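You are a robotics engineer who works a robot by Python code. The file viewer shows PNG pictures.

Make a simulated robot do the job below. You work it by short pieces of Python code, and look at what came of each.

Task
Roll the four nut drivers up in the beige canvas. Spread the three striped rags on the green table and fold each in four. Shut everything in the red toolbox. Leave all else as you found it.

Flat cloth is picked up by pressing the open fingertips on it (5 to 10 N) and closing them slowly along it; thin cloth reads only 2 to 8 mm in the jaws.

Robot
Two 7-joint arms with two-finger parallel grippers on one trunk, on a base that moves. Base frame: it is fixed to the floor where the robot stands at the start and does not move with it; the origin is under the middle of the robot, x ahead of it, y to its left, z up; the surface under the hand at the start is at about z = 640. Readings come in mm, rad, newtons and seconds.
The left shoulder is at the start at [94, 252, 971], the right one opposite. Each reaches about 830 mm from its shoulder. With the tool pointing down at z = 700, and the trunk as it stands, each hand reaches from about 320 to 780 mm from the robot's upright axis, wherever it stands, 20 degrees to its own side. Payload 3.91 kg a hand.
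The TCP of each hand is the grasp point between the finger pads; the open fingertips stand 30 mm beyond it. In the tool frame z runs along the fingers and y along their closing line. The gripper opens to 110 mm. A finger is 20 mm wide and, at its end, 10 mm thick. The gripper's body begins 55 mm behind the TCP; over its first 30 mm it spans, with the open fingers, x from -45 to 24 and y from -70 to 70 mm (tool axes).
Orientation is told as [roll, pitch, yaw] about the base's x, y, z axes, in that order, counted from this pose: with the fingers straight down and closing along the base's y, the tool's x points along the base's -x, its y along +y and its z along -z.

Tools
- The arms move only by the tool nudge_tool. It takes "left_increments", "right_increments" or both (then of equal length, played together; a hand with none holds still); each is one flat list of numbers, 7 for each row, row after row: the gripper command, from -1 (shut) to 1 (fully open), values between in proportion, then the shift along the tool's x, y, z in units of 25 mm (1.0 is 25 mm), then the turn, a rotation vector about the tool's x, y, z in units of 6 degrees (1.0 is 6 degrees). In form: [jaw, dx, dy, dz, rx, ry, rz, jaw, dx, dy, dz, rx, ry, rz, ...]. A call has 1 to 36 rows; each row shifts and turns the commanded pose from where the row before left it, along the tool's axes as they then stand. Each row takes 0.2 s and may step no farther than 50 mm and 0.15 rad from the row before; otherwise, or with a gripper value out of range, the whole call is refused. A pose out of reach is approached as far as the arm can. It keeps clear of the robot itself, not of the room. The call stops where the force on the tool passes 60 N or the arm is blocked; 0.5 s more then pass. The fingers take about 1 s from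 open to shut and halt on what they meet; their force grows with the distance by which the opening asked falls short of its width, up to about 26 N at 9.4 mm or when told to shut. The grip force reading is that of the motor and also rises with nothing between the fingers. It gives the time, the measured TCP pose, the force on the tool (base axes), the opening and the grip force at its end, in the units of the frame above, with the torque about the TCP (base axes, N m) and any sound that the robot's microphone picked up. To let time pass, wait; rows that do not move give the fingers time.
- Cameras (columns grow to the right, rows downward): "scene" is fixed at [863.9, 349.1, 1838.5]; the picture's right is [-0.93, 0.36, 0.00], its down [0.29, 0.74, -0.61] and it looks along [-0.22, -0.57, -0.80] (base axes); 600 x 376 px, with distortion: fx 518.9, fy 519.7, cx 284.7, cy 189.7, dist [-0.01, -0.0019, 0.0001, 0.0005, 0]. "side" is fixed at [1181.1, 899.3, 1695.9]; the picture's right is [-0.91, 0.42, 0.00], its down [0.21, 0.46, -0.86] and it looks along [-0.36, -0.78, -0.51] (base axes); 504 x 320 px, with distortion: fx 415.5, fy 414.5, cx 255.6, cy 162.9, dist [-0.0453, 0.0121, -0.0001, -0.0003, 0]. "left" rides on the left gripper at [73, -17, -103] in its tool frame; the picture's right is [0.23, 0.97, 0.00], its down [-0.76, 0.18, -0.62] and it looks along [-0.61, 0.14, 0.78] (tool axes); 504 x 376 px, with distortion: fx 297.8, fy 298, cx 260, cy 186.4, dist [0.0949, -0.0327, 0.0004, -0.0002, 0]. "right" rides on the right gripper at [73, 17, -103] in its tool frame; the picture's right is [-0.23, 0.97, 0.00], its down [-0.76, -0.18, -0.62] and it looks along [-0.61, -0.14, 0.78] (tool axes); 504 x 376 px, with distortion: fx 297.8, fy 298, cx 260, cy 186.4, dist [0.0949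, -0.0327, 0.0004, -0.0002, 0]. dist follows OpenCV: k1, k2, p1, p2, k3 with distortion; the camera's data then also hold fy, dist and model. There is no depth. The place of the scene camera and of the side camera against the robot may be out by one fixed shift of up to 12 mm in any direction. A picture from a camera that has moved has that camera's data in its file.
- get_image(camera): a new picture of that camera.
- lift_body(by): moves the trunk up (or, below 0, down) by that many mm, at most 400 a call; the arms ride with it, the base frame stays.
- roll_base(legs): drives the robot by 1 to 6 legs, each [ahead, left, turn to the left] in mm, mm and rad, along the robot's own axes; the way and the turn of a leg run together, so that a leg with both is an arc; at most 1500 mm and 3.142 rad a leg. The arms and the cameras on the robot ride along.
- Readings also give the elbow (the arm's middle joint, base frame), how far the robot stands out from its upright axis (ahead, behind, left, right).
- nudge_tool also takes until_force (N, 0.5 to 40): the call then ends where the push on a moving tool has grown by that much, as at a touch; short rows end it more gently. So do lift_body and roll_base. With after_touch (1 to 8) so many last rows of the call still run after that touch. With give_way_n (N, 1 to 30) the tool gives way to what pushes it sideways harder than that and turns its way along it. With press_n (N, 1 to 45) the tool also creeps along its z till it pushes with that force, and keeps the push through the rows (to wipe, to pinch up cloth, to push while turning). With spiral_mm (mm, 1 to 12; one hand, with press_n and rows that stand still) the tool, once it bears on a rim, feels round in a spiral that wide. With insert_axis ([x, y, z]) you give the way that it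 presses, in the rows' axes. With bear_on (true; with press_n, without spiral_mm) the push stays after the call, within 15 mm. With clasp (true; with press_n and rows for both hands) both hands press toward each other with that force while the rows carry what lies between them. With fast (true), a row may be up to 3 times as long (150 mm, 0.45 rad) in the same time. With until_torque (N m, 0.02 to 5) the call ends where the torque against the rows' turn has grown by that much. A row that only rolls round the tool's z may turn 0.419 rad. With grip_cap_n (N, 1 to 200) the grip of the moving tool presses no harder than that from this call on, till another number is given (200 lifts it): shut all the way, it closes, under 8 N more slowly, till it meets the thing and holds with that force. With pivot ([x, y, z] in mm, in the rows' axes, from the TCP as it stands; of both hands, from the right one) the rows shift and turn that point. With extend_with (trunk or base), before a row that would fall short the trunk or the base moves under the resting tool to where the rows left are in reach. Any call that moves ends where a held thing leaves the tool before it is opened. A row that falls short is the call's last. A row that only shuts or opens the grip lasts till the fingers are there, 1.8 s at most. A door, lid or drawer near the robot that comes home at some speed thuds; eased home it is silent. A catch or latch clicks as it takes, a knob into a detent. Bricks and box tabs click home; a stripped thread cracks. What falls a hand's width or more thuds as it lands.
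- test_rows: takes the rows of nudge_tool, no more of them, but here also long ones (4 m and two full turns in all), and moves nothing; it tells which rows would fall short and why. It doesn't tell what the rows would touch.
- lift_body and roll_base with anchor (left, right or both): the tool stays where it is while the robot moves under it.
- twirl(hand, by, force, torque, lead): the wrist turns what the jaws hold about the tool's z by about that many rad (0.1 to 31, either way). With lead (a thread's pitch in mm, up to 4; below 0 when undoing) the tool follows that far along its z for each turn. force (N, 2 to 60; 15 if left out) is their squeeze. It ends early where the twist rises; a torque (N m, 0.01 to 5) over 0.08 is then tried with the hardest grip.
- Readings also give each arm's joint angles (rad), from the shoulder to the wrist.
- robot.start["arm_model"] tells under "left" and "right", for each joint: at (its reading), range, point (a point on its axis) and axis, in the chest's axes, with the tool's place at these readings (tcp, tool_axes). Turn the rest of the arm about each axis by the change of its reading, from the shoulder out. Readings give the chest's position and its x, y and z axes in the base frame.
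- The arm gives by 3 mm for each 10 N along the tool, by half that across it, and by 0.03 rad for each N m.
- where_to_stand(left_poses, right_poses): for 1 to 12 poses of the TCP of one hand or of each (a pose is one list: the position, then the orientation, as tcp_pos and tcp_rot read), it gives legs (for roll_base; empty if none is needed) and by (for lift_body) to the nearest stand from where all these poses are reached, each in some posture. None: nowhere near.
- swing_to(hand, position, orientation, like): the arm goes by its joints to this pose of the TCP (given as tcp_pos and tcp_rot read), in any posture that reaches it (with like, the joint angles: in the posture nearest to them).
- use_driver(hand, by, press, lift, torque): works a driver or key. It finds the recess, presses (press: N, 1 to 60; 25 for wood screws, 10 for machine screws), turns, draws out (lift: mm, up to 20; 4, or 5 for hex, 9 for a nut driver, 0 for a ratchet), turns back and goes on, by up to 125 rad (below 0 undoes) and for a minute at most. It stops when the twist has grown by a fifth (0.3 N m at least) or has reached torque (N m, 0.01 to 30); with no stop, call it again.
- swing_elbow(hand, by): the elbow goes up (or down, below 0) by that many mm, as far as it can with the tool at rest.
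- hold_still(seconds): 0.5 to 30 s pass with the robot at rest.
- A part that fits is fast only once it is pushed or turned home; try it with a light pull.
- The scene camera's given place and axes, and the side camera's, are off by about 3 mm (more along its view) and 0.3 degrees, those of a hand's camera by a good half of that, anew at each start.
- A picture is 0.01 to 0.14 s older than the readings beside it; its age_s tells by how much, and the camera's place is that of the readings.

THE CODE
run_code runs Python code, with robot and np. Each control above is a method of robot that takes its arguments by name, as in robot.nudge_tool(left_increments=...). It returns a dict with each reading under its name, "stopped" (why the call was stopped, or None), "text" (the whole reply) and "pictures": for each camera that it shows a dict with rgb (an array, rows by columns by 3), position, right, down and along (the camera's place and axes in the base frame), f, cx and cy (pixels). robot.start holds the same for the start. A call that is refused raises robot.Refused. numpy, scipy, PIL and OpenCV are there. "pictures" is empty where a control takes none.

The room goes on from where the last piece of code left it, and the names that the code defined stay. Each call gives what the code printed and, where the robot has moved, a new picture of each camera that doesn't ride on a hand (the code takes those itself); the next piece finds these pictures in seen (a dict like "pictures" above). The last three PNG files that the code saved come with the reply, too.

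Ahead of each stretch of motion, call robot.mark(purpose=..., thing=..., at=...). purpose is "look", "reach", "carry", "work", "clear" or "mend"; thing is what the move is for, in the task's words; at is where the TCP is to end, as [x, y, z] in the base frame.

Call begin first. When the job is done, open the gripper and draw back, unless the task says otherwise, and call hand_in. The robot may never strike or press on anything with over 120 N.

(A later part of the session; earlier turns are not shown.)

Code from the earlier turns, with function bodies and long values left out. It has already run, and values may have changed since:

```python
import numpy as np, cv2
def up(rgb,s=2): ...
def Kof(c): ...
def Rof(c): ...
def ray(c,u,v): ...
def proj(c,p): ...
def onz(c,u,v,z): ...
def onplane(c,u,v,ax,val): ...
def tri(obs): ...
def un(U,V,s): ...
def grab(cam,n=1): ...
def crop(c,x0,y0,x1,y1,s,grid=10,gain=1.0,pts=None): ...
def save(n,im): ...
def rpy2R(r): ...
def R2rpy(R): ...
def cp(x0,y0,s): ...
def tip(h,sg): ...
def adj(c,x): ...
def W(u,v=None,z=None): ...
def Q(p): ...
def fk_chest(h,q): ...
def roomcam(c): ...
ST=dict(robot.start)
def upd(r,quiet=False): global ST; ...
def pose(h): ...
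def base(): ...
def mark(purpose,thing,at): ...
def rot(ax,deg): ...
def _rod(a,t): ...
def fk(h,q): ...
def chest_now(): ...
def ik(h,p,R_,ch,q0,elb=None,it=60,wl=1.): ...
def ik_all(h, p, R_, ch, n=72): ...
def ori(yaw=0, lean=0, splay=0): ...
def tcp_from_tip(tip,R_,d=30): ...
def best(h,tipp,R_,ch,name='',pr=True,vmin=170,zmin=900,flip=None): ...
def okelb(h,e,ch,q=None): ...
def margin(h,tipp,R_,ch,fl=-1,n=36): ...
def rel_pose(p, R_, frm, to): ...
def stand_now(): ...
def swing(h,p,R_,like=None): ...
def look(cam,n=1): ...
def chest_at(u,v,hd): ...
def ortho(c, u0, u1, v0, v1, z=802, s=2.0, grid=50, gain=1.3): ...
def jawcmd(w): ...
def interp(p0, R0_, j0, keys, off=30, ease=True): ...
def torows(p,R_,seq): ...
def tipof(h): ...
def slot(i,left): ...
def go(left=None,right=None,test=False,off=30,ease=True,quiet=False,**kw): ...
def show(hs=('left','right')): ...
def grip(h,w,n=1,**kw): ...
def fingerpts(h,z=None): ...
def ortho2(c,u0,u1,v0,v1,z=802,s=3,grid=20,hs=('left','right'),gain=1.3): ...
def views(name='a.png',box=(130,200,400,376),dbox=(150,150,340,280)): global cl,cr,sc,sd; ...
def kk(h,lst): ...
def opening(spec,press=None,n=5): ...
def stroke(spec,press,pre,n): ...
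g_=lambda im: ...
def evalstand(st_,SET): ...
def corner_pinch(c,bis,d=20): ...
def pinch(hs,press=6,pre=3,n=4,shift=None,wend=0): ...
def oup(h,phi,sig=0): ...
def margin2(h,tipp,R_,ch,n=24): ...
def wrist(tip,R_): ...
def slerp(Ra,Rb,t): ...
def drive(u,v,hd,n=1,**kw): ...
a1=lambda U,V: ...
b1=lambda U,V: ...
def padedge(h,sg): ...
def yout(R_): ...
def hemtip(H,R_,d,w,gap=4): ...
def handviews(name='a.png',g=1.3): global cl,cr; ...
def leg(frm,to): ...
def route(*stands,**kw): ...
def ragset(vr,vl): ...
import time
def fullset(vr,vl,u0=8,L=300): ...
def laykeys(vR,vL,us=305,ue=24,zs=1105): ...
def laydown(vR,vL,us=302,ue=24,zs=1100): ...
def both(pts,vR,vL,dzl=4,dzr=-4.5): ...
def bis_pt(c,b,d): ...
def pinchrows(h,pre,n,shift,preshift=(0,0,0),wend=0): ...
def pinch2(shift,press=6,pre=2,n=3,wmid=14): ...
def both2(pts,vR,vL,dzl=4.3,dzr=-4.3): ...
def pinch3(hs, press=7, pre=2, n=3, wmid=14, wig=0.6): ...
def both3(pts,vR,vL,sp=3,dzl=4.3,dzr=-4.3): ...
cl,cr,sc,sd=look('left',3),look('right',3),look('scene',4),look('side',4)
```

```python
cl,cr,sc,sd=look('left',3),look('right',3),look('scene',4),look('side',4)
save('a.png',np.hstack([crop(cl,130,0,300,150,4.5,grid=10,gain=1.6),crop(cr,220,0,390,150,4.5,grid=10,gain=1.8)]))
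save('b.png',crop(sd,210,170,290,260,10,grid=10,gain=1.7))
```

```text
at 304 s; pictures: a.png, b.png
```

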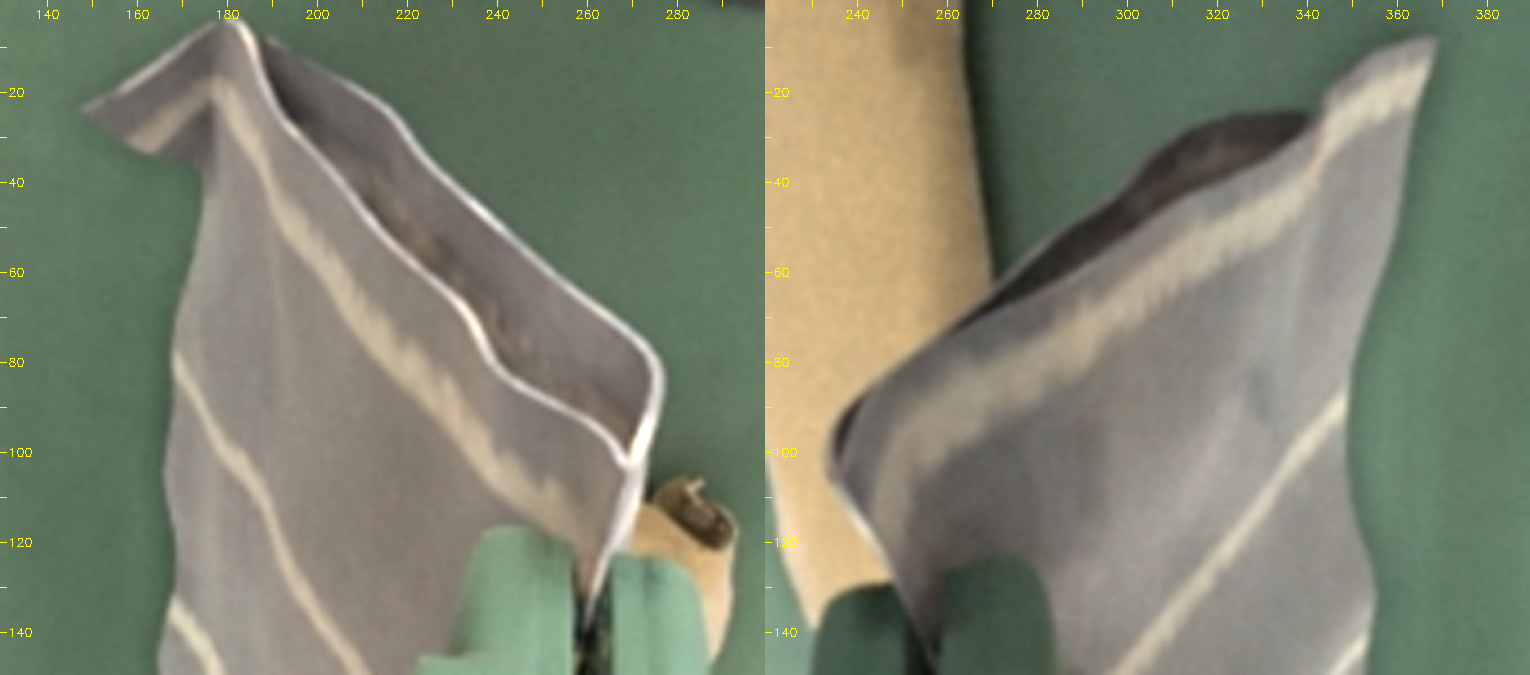

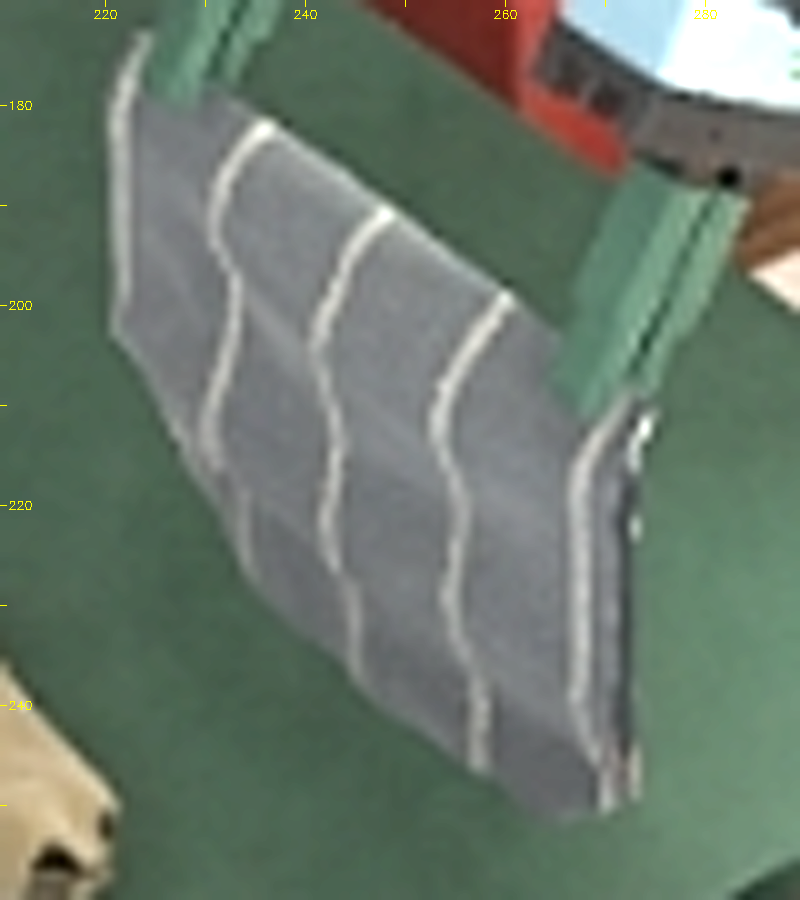

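```python
Lk,Rk=both2([(2,252,948,-30),(2,222,922,-32),(3,168,864,-35),(2,122,828,-38),(3,68,814,-40)],490.5,687.5)
r=go(left=Lk,right=Rk,test=True)
mark('work','grey striped rag, first fold',(49,589,837))
r=go(left=Lk,right=Rk)
views(box=(200,200,430,376),dbox=(200,160,350,280))
save('b.png',np.hstack([ortho2(c,20,260,430,730,z=803,s=2.5,grid=20) for c in(sc,sd)]))
```

```text
12 rows: every row is in reach
t 307.1 stopped: None | base [-274.6  633.3] -8.0
  left tip [ 66.6 688.6 819. ] z [0.64, 0.0, -0.77] F [-3.6 -4.5  0.6] w 2.4 g 25.8 elb [-36. 995. 983.] q [0.8, 0.5, -1.5, 2.2, -0.1, -1.8, 0.1]
  right tip [ 67.6 490.1 809. ] z [0.64, -0.0, -0.76] F [ 2.4 -2.6 -2.2] w 2.2 g 25.7 elb [-204.  211.  959.] q [0.6, 0.6, -1.2, 2.2, -0.2, -1.4, -0.4]
  >> stops so far: 1, the hardest at 111 N
    left None tip [ 66.6 688.6 819. ] miss [-1.4  1.1  0.7] 0.2
    right None tip [ 67.6 490.1 809. ] miss [-0.5 -0.4 -0.8] 0.2
at 307 s; pictures: scene, side, a.png, b.png
```

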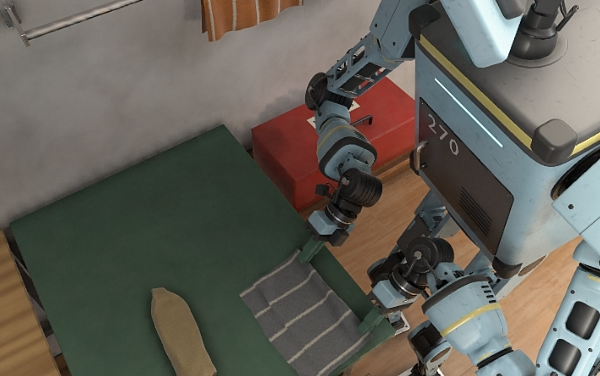

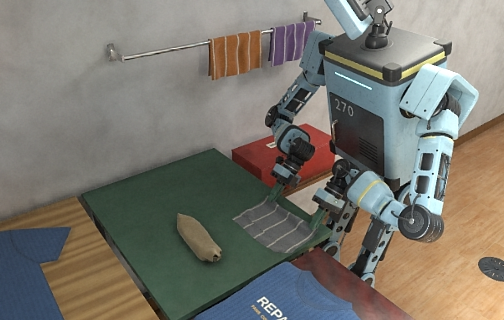

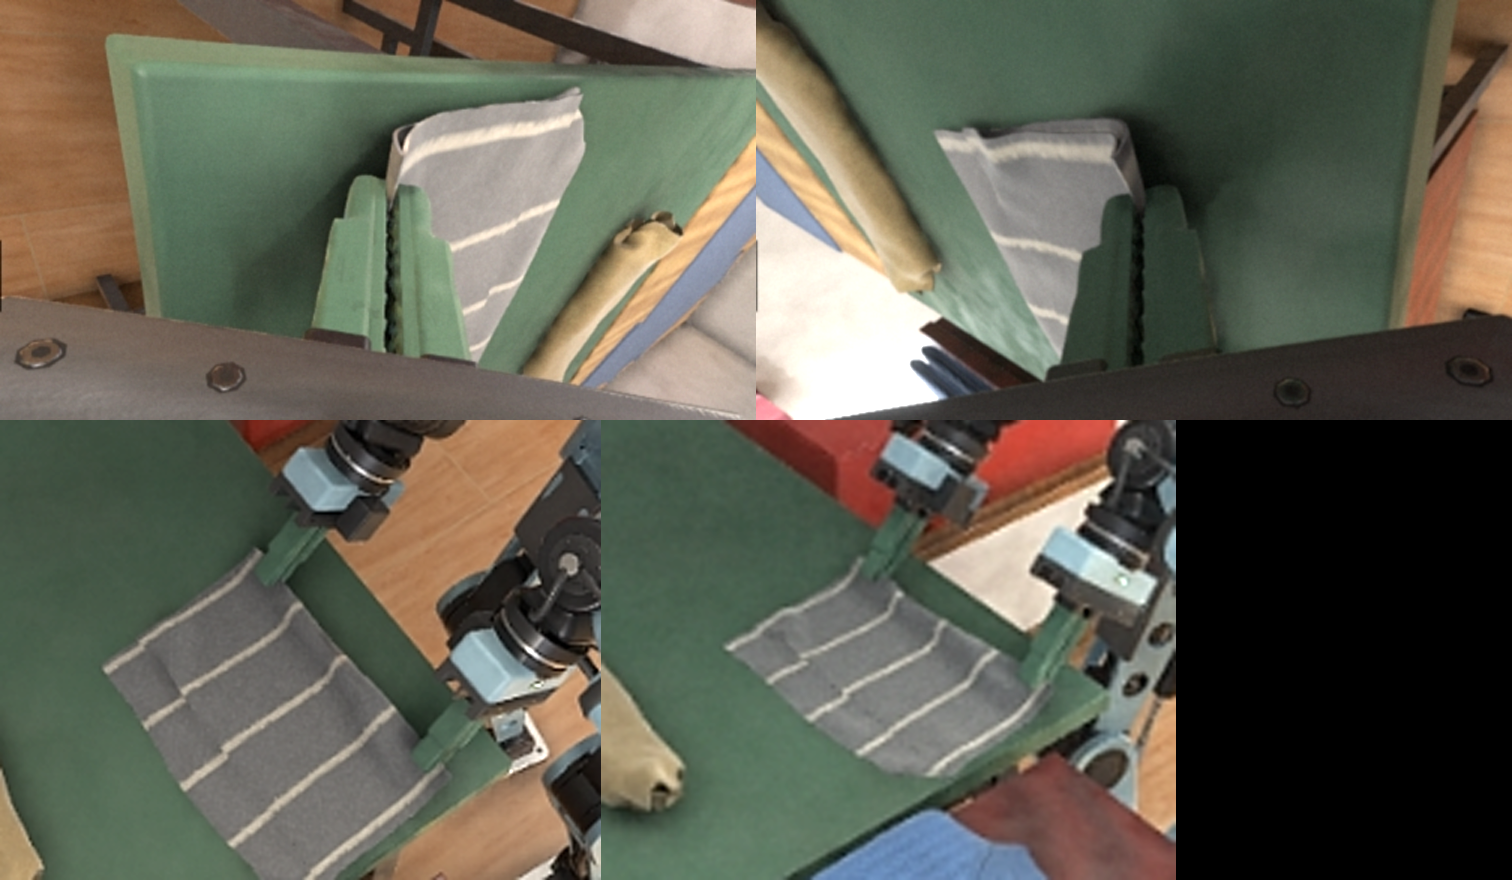

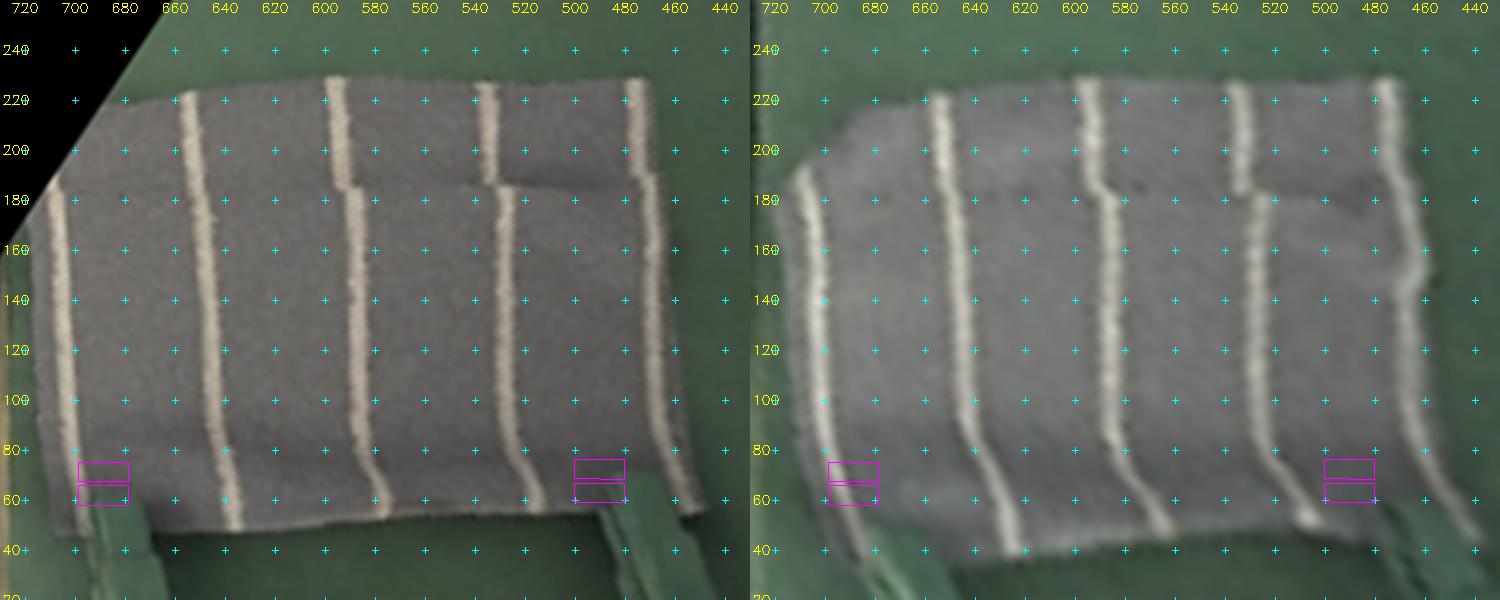

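```python
tl,tr=tipof('left'),tipof('right')
Lk=[(2,tl+(-28,-2,-1),ori(-90,-36),None),(3,tl+(-36,-2,13),None,38),(2,tl+(-36,-3,44),ori(-90,-27),40),(4,(132,660,842),ori(-90,-4),24),(3,(141,657,809),ori(-90),20)]
Rk=[(2,tr+(-28,-2,0),ori(90,-36),None),(3,tr+(-36,-2,14),None,38),(2,tr+(-36,0,44),ori(90,-27),40),(4,(132,513,834),ori(90,-4),24),(3,(141,518,801.5),ori(90),20)]
r=go(left=Lk,right=Rk,test=True)
mark('mend','top layer of the grey striped rag',(141,587,835))
r=go(left=Lk,right=Rk)
views(box=(220,210,430,376),dbox=(210,160,350,280))
save('b.png',np.hstack([ortho2(cl,0,240,560,740,z=806,s=3,grid=20,hs=('left',),gain=1.5),ortho2(cr,0,240,430,610,z=798,s=3,grid=20,hs=('right',),gain=1.5)]))
```

```text
14 rows: every row is in reach
t 310.5 stopped: None | base [-274.8  633.2] -8.0
  left tip [141.9 656.5 808.8] z [-0.0, -0.0, -1.0] F [-4.2 -5.4  0.1] w 21.1 g 0.1 elb [  13.  936. 1002.] q [0.9, 0.4, -1.1, 1.7, 0.8, -1.7, -0.4]
  right tip [141.4 518.7 801.5] z [0.0, 0.0, -1.0] F [ 2.6 -3.5 -2.4] w 19.7 g 0.0 elb [-80. 306. 984.] q [0.9, 0.2, -1.0, 1.6, 0.6, -1.8, -0.7]
  >> stops so far: 1, the hardest at 111 N
    left None tip [141.9 656.5 808.8] miss [ 0.9 -0.4 -0.2] 0.1
    right None tip [141.4 518.7 801.5] miss [0.4 0.6 0. ] 0.2
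at 311 s; pictures: scene, side, a.png, b.png
```

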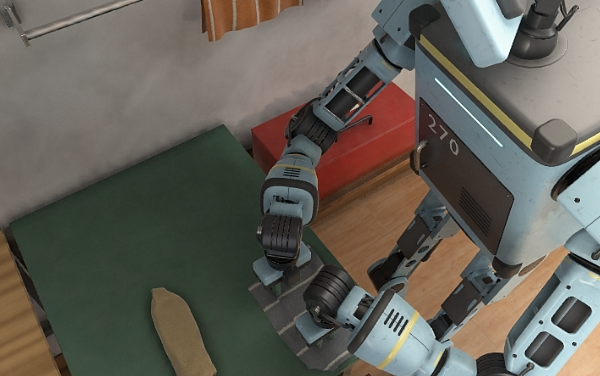

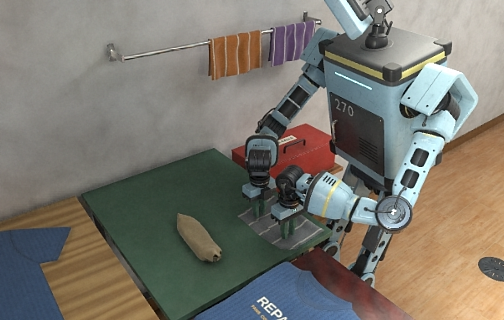

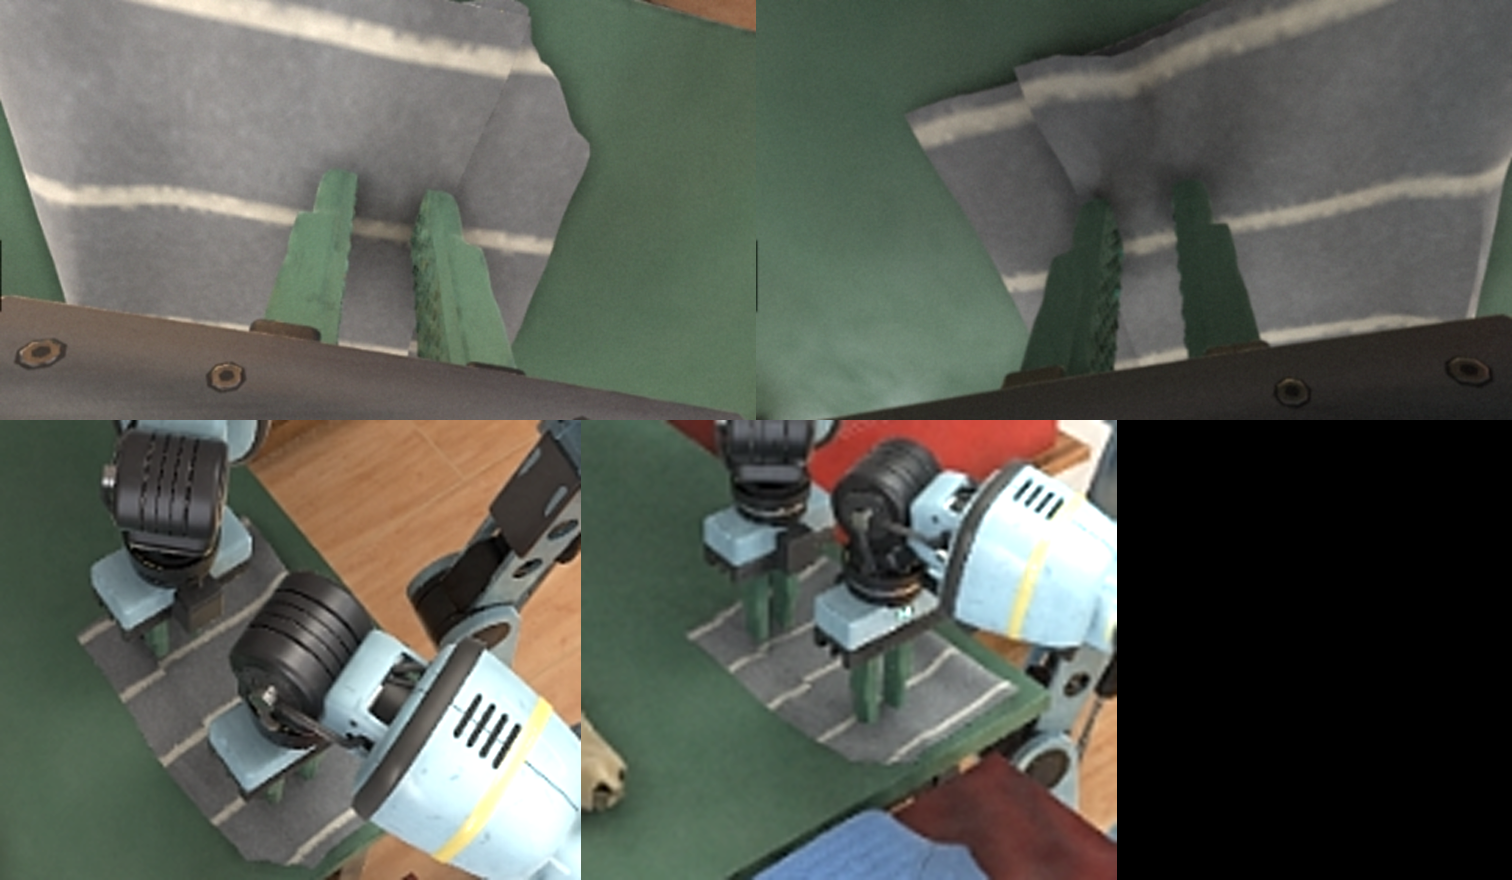

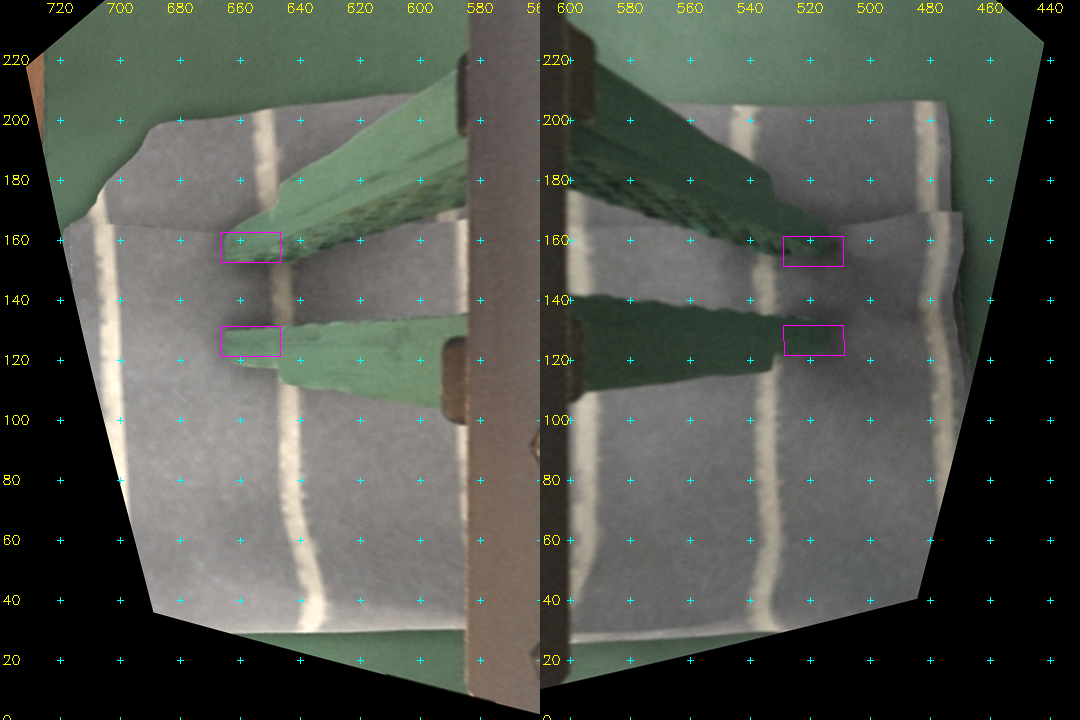

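```python
tl,tr=tipof('left'),tipof('right')
r=go(left=[(2,tl+(0,0,-1.5),None,None),(5,tl+(50,0,-1.5),None,None)],right=[(2,tr+(0,0,-2),None,None),(5,tr+(50,2,-2),None,None)],press_n=2.5)
views(box=(200,210,430,376),dbox=(200,160,350,280))
save('b.png',np.hstack([ortho2(cl,40,280,560,740,z=806,s=3,grid=20,hs=('left',),gain=1.5),ortho2(cr,40,280,430,610,z=798,s=3,grid=20,hs=('right',),gain=1.5)]))
```

```text
t 312.4 stopped: None | base [-274.7  633.2] -8.0
  left tip [191.3 656.9 806. ] z [-0.0, -0.0, -1.0] F [-4.7 -5.7  1.2] w 20.2 g 0.1 elb [  30.  920. 1016.] q [1.0, 0.3, -1.1, 1.5, 0.8, -1.7, -0.5]
  right tip [190.4 520.1 797.6] z [0.0, -0.0, -1.0] F [ 1.5 -3.9  0.2] w 19.7 g 0.1 elb [ -52.  329. 1004.] q [1.0, 0.1, -1.0, 1.3, 0.7, -1.7, -0.8]
  >> stops so far: 1, the hardest at 111 N
    left None tip [191.3 656.9 806. ] miss [-0.6  0.4 -1.3] 0.1
    right None tip [190.4 520.1 797.6] miss [-1.  -0.5 -1.9] 0.2
at 312 s; pictures: scene, side, a.png, b.png
```

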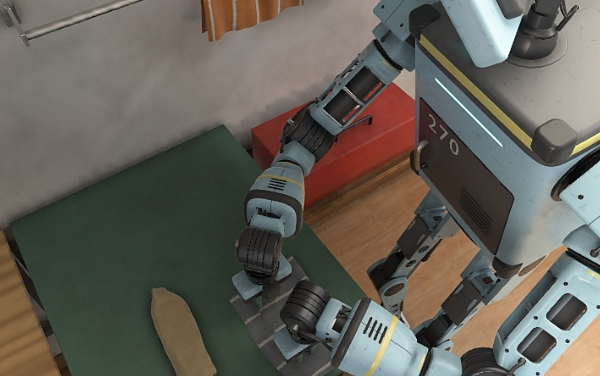

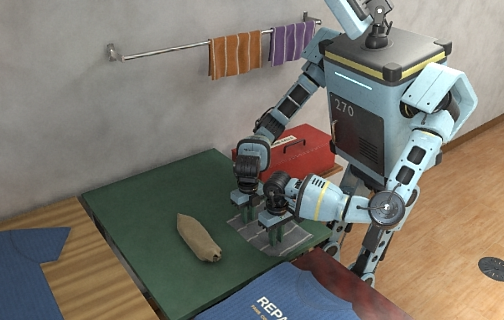

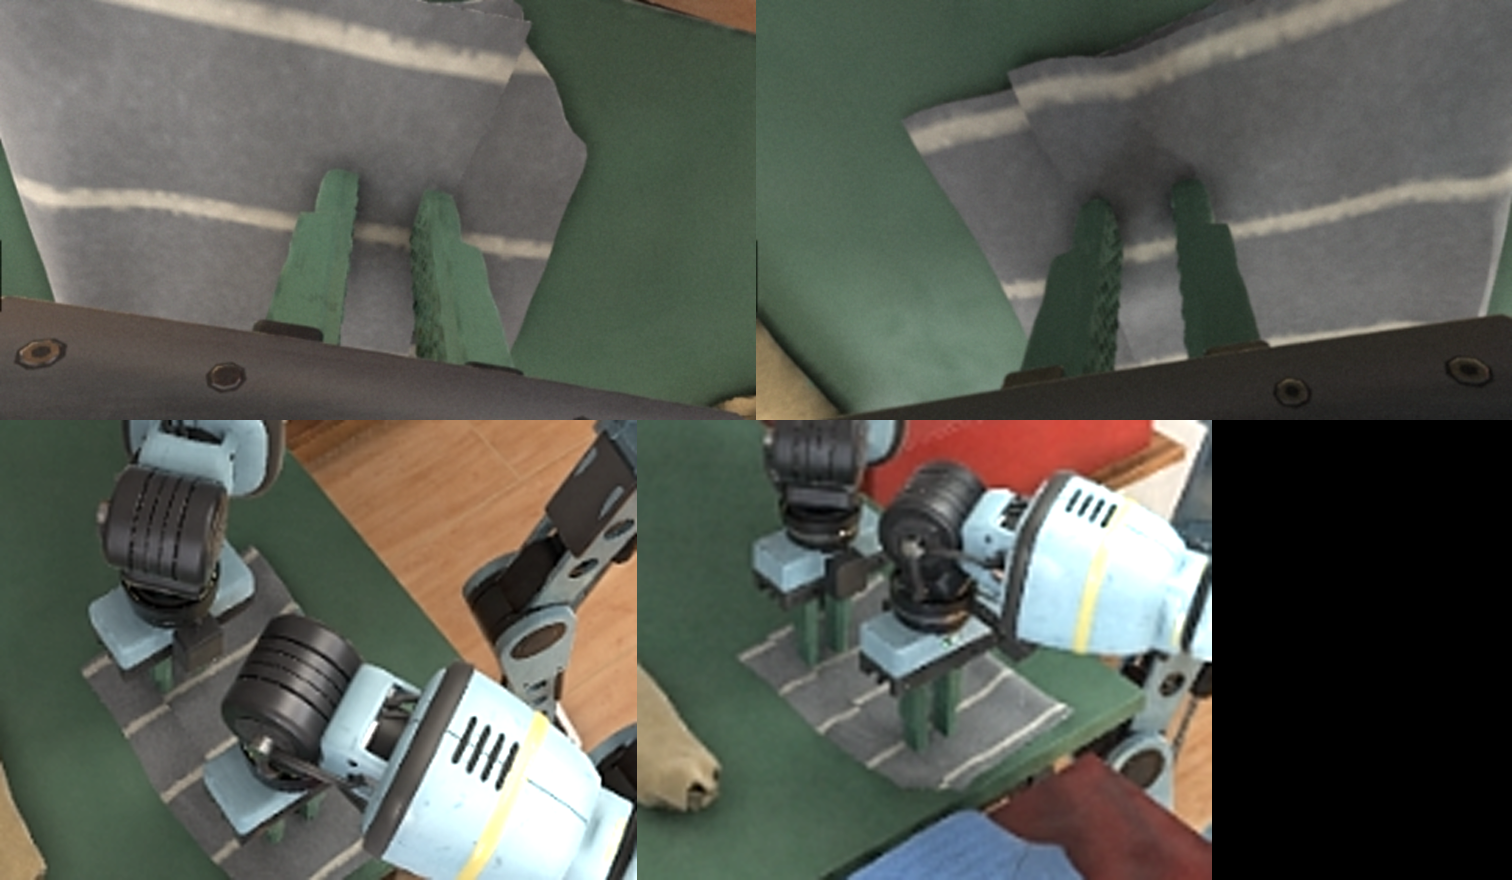

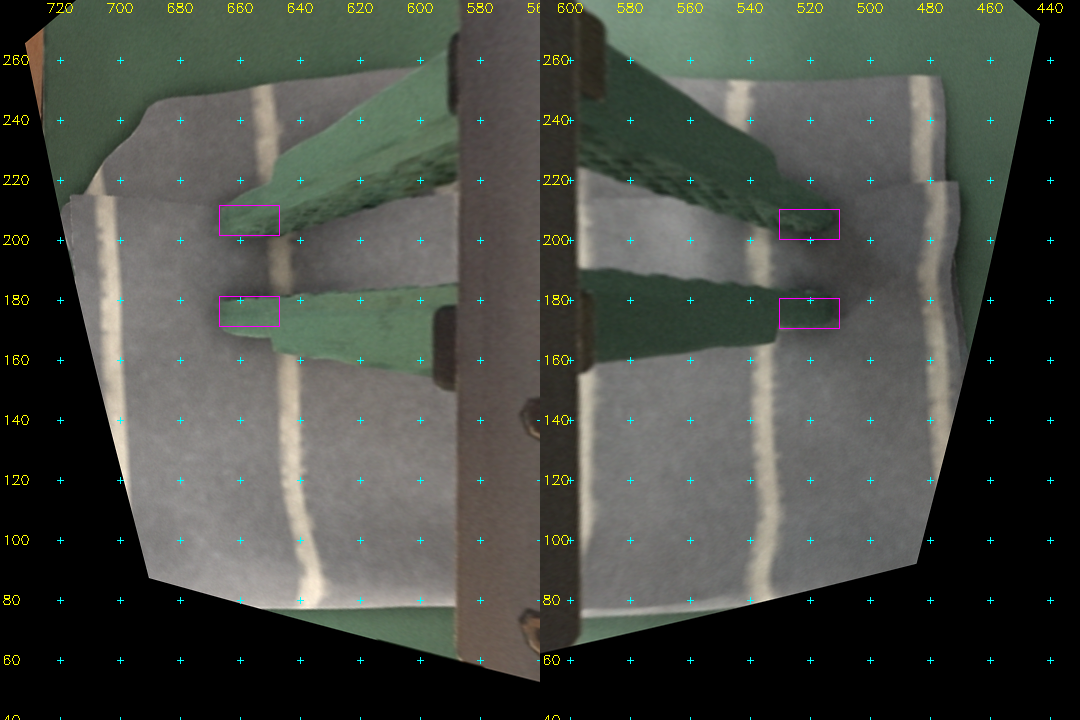

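```python
tl,tr=tipof('left'),tipof('right')
mark('mend','spine of the halved grey rag',(86,585,858))
r=go(left=[(2,tl+(-6,2,22),None,26),(4,(87,680,834),ori(-90,-3),42)],right=[(2,tr+(-6,-2,22),None,26),(4,(90,492,826),ori(90,-3),42)])
views(box=(200,210,430,376),dbox=(200,160,350,280))
save('b.png',np.hstack([ortho2(cl,30,210,560,740,z=812,s=3,grid=20,hs=('left',),gain=1.5),ortho2(cr,30,210,430,610,z=804,s=3,grid=20,hs=('right',),gain=1.5)]))
```

```text
t 314.1 stopped: None | base [-274.7  633.3] -8.0
  left tip [ 87.4 679.9 833.9] z [0.05, -0.0, -1.0] F [-4.3 -5.5  0. ] w 42.2 g 0.1 elb [ -7. 972. 995.] q [0.9, 0.5, -1.1, 2.0, 0.7, -1.8, -0.2]
  right tip [ 90.7 491.8 825. ] z [0.05, -0.0, -1.0] F [ 2.5 -3.3 -2.7] w 41.6 g 0.1 elb [-115.  263.  974.] q [0.8, 0.3, -1.0, 1.9, 0.6, -1.8, -0.7]
  >> stops so far: 1, the hardest at 111 N
    left None tip [ 87.4 679.9 833.9] miss [ 0.3 -0.1 -0.1] 0.2
    right None tip [ 90.7 491.8 825. ] miss [ 0.7 -0.2 -1. ] 0.1
at 314 s; pictures: scene, side, a.png, b.png
```

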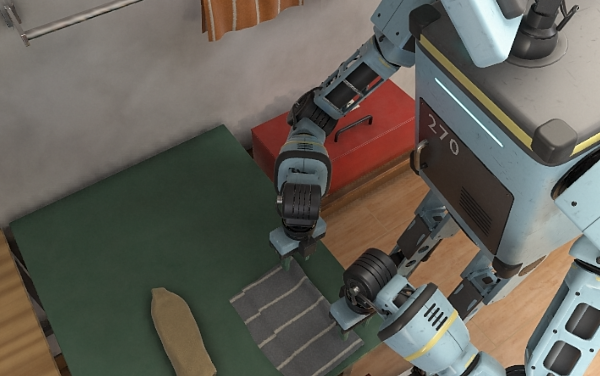

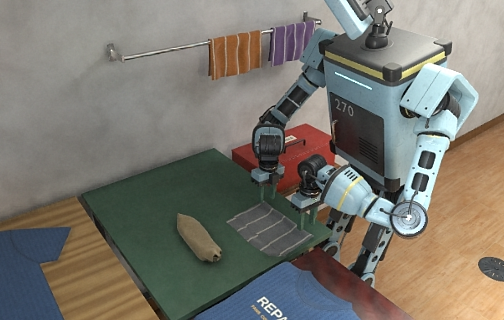

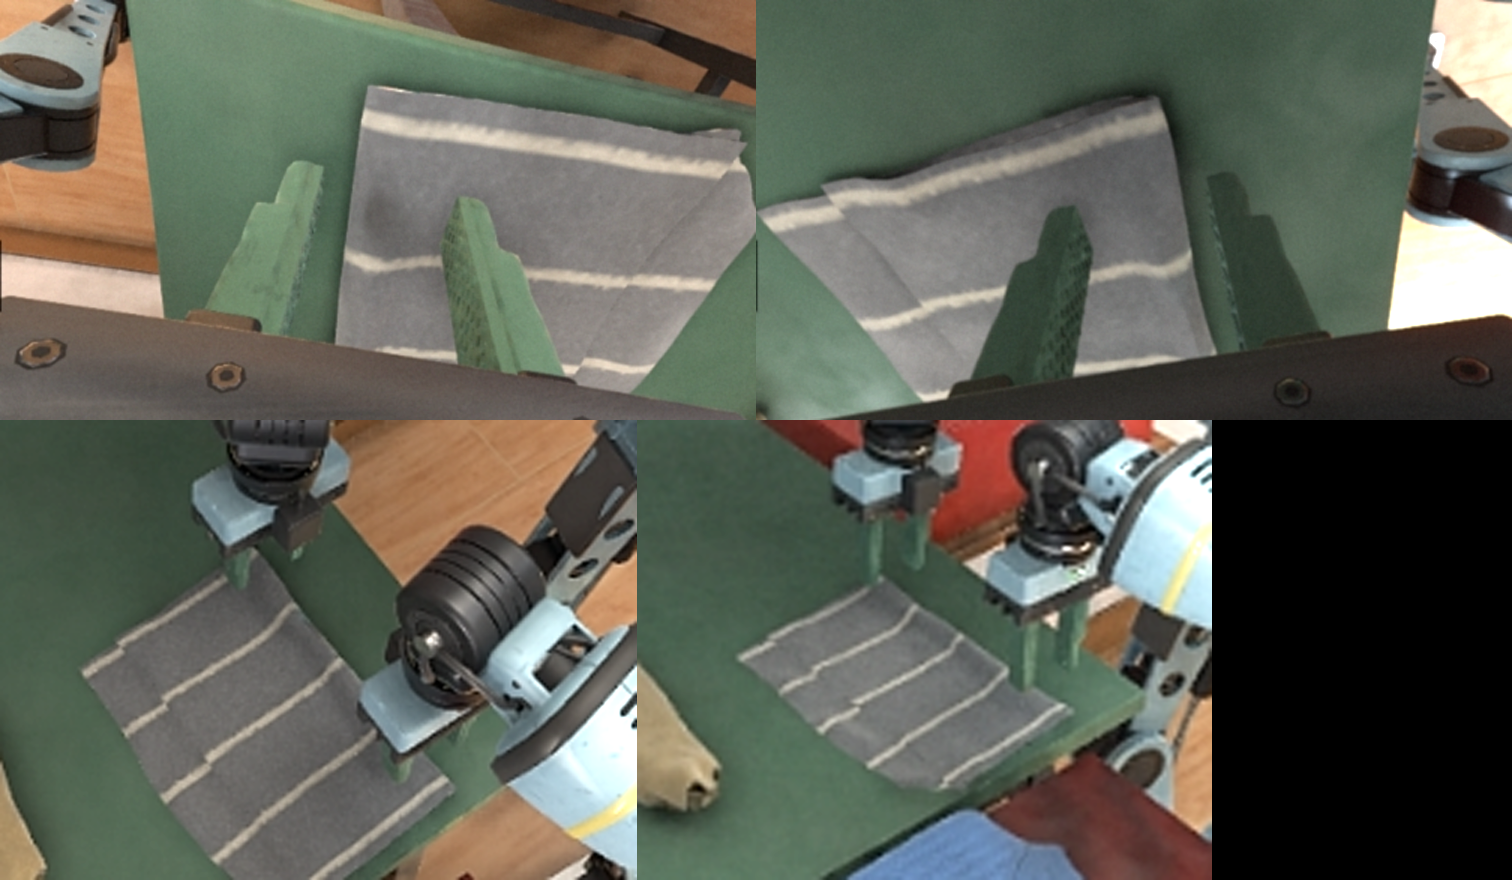

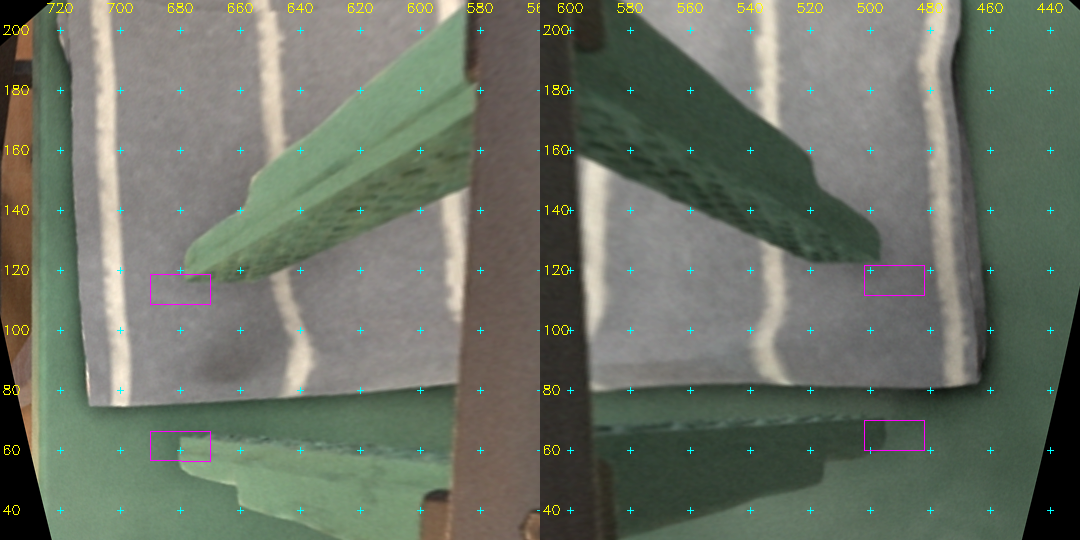

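```python
r=go(left=[(3,(88,668,807),ori(-89),42),(3,(102,668,807),None,14),(1,(103,668,807),None,0),(3,(104,668,807.5),None,0)],
     right=[(3,(92,505,799),ori(90),42),(3,(106,505,799),None,14),(1,(107,505,799),None,0),(3,(108,505,799.5),None,0)])
handviews('b.png')
if ST['left_grip_width']>1.5 and ST['right_grip_width']>1.5:
    Lk=[(4,(112,668,900),ori(-90,-22),None),(4,(112,668,986),ori(-90,-42),None)]
    Rk=[(4,(114,505.5,892),ori(90,-22),None),(4,(112,505.5,977),ori(90,-42),None)]
    r=go(left=Lk,right=Rk,test=True)
    if 'every row' in r['text']:
        mark('mend','grey striped rag, first fold',(-38,587,1003))
        r=go(left=Lk,right=Rk)
        views(box=(200,200,430,376),dbox=(200,140,360,280))
```

```text
t 317.0 stopped: None | base [-274.8  633.2] -8.0
  left tip [103.2 667.4 807.8] z [0.0, -0.0, -1.0] F [-4.9 -5.7  2.8] w 2.2 g 25.8 elb [ -4. 954. 991.] q [0.9, 0.4, -1.1, 1.8, 0.8, -1.8, -0.3]
  right tip [108.7 505.5 802.3] z [-0.0, 0.0, -1.0] F [ 1.8 -3.9  4.1] w 2.2 g 26.5 elb [-101.  283.  975.] q [0.8, 0.3, -1.0, 1.7, 0.6, -1.8, -0.7]
  >> stops so far: 1, the hardest at 111 N
    left None tip [103.2 667.4 807.8] miss [-0.8 -0.5  0.3] 0.3
    right None tip [108.7 505.5 802.3] miss [0.7 0.4 2.8] 0.3
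8 rows: every row is in reach
t 319.1 stopped: None | base [-274.8  633.2] -8.0
  left tip [112.7 667.7 985.8] z [0.67, -0.0, -0.74] F [-4.  -5.2  0. ] w 2.2 g 26.3 elb [  85.  949. 1114.] q [1.4, 0.4, -1.6, 2.4, 0.5, -2.0, 0.3]
  right tip [112.  505.5 974.1] z [0.67, -0.0, -0.74] F [ 2.1 -2.3 -2.3] w 2.2 g 26.3 elb [-102.  241.  993.] q [0.9, 0.4, -1.1, 2.4, 0.2, -1.9, -0.5]
  >> stops so far: 1, the hardest at 111 N
    left None tip [112.7 667.7 985.8] miss [ 0.7 -0.3 -0.2] 0.3
    right None tip [112.  505.5 974.1] miss [-0.   0.  -2.9] 0.2
at 320 s; pictures: scene, side, b.png, a.png
```

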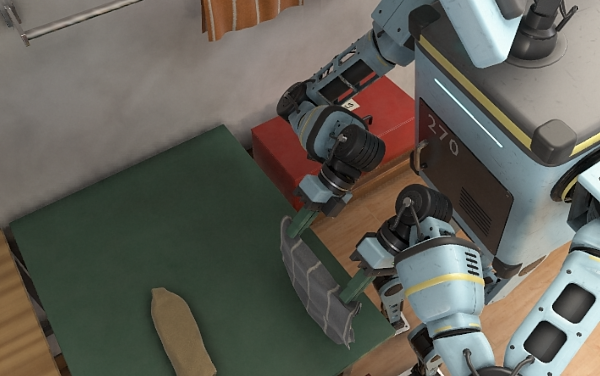

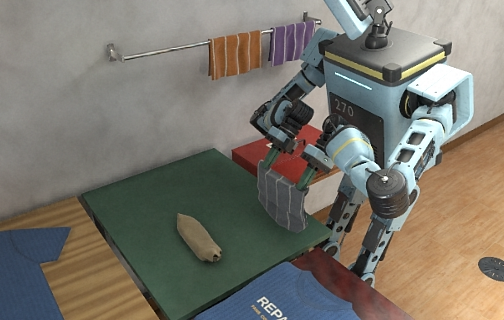

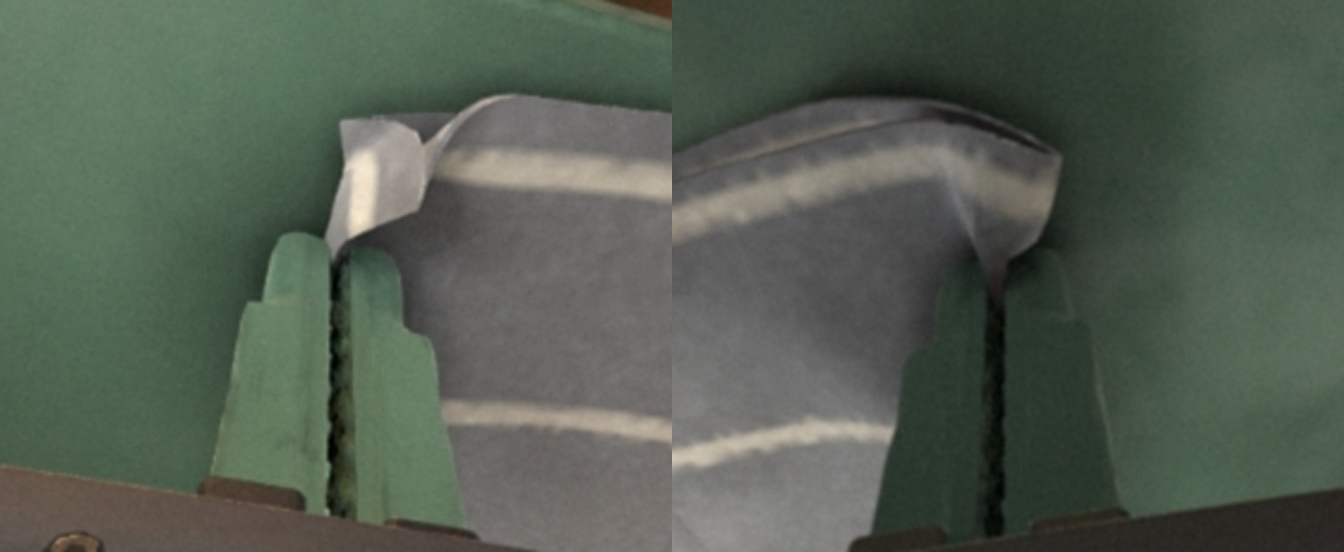

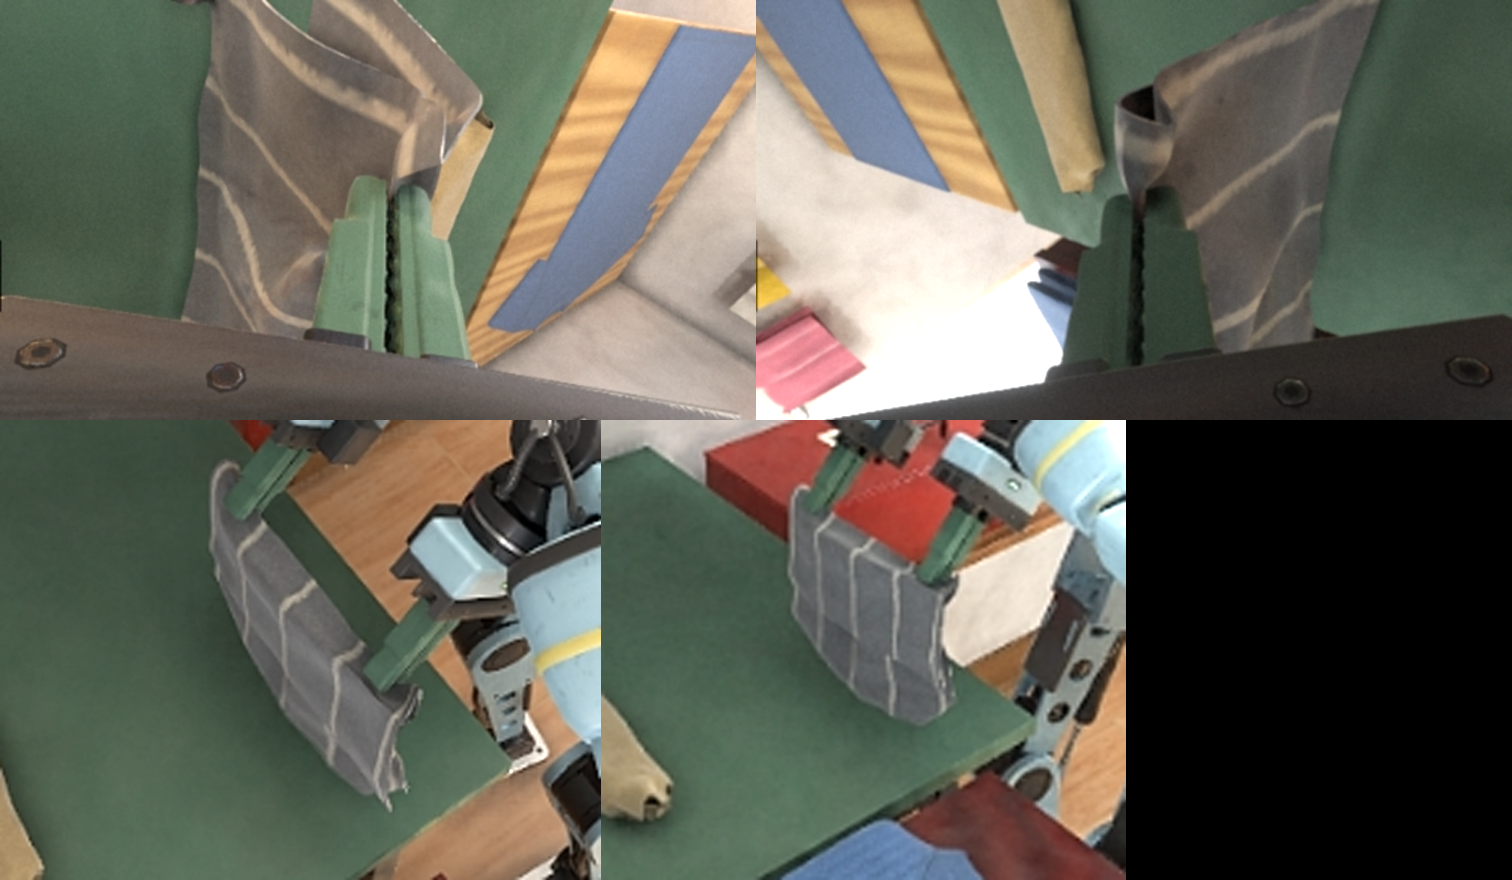

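```python
drive(-425,633,-8)
Lk,Rk=both2([(3,-26,925,-36),(3,40,868,-24),(4,132,816,-6)],505.5,668)
r=go(left=Lk,right=Rk,test=True)
mark('mend','grey striped rag, first fold',(129,587,846))
r=go(left=Lk,right=Rk)
views(box=(220,200,430,376),dbox=(220,150,360,280))
save('b.png',np.hstack([ortho2(c,-60,180,430,730,z=804,s=2.5,grid=20) for c in(sc,sd)]))
```

```text
t 322.1 stopped: None | base [-421.2  626.7] -8.0
  left tip [-36.  667.7 985.3] z [0.67, 0.0, -0.74] F [-3.5 -4.9  0.4] w 2.2 g 26.0 elb [ -65.  950. 1113.] q [1.4, 0.4, -1.6, 2.4, 0.5, -2.0, 0.3]
  right tip [-36.8 505.5 973.8] z [0.67, -0.0, -0.75] F [ 2.  -2.3 -2.3] w 2.2 g 25.9 elb [-250.  241.  993.] q [0.9, 0.4, -1.1, 2.4, 0.2, -1.9, -0.5]
  >> stops so far: 1, the hardest at 111 N
10 rows: every row is in reach
t 324.8 stopped: None | base [-421.4  626.6] -8.0
  left tip [131.4 668.  820.5] z [0.11, -0.0, -0.99] F [-4.1 -5.5  0.6] w 2.2 g 25.7 elb [ -64.  918. 1101.] q [1.4, 0.3, -1.5, 1.3, 1.1, -1.4, -0.5]
  right tip [131.8 506.1 812.2] z [0.11, -0.0, -0.99] F [ 2.2 -3.6 -2.4] w 2.2 g 26.3 elb [-161.  354. 1048.] q [1.2, 0.0, -1.0, 1.0, 0.7, -1.5, -1.0]
  >> stops so far: 1, the hardest at 111 N
    left None tip [131.4 668.  820.5] miss [-0.7  0.   0.2] 0.2
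    right None tip [131.8 506.1 812.2] miss [-0.3  0.7  0.5] 0.3
at 325 s; pictures: scene, side, a.png, b.png
```

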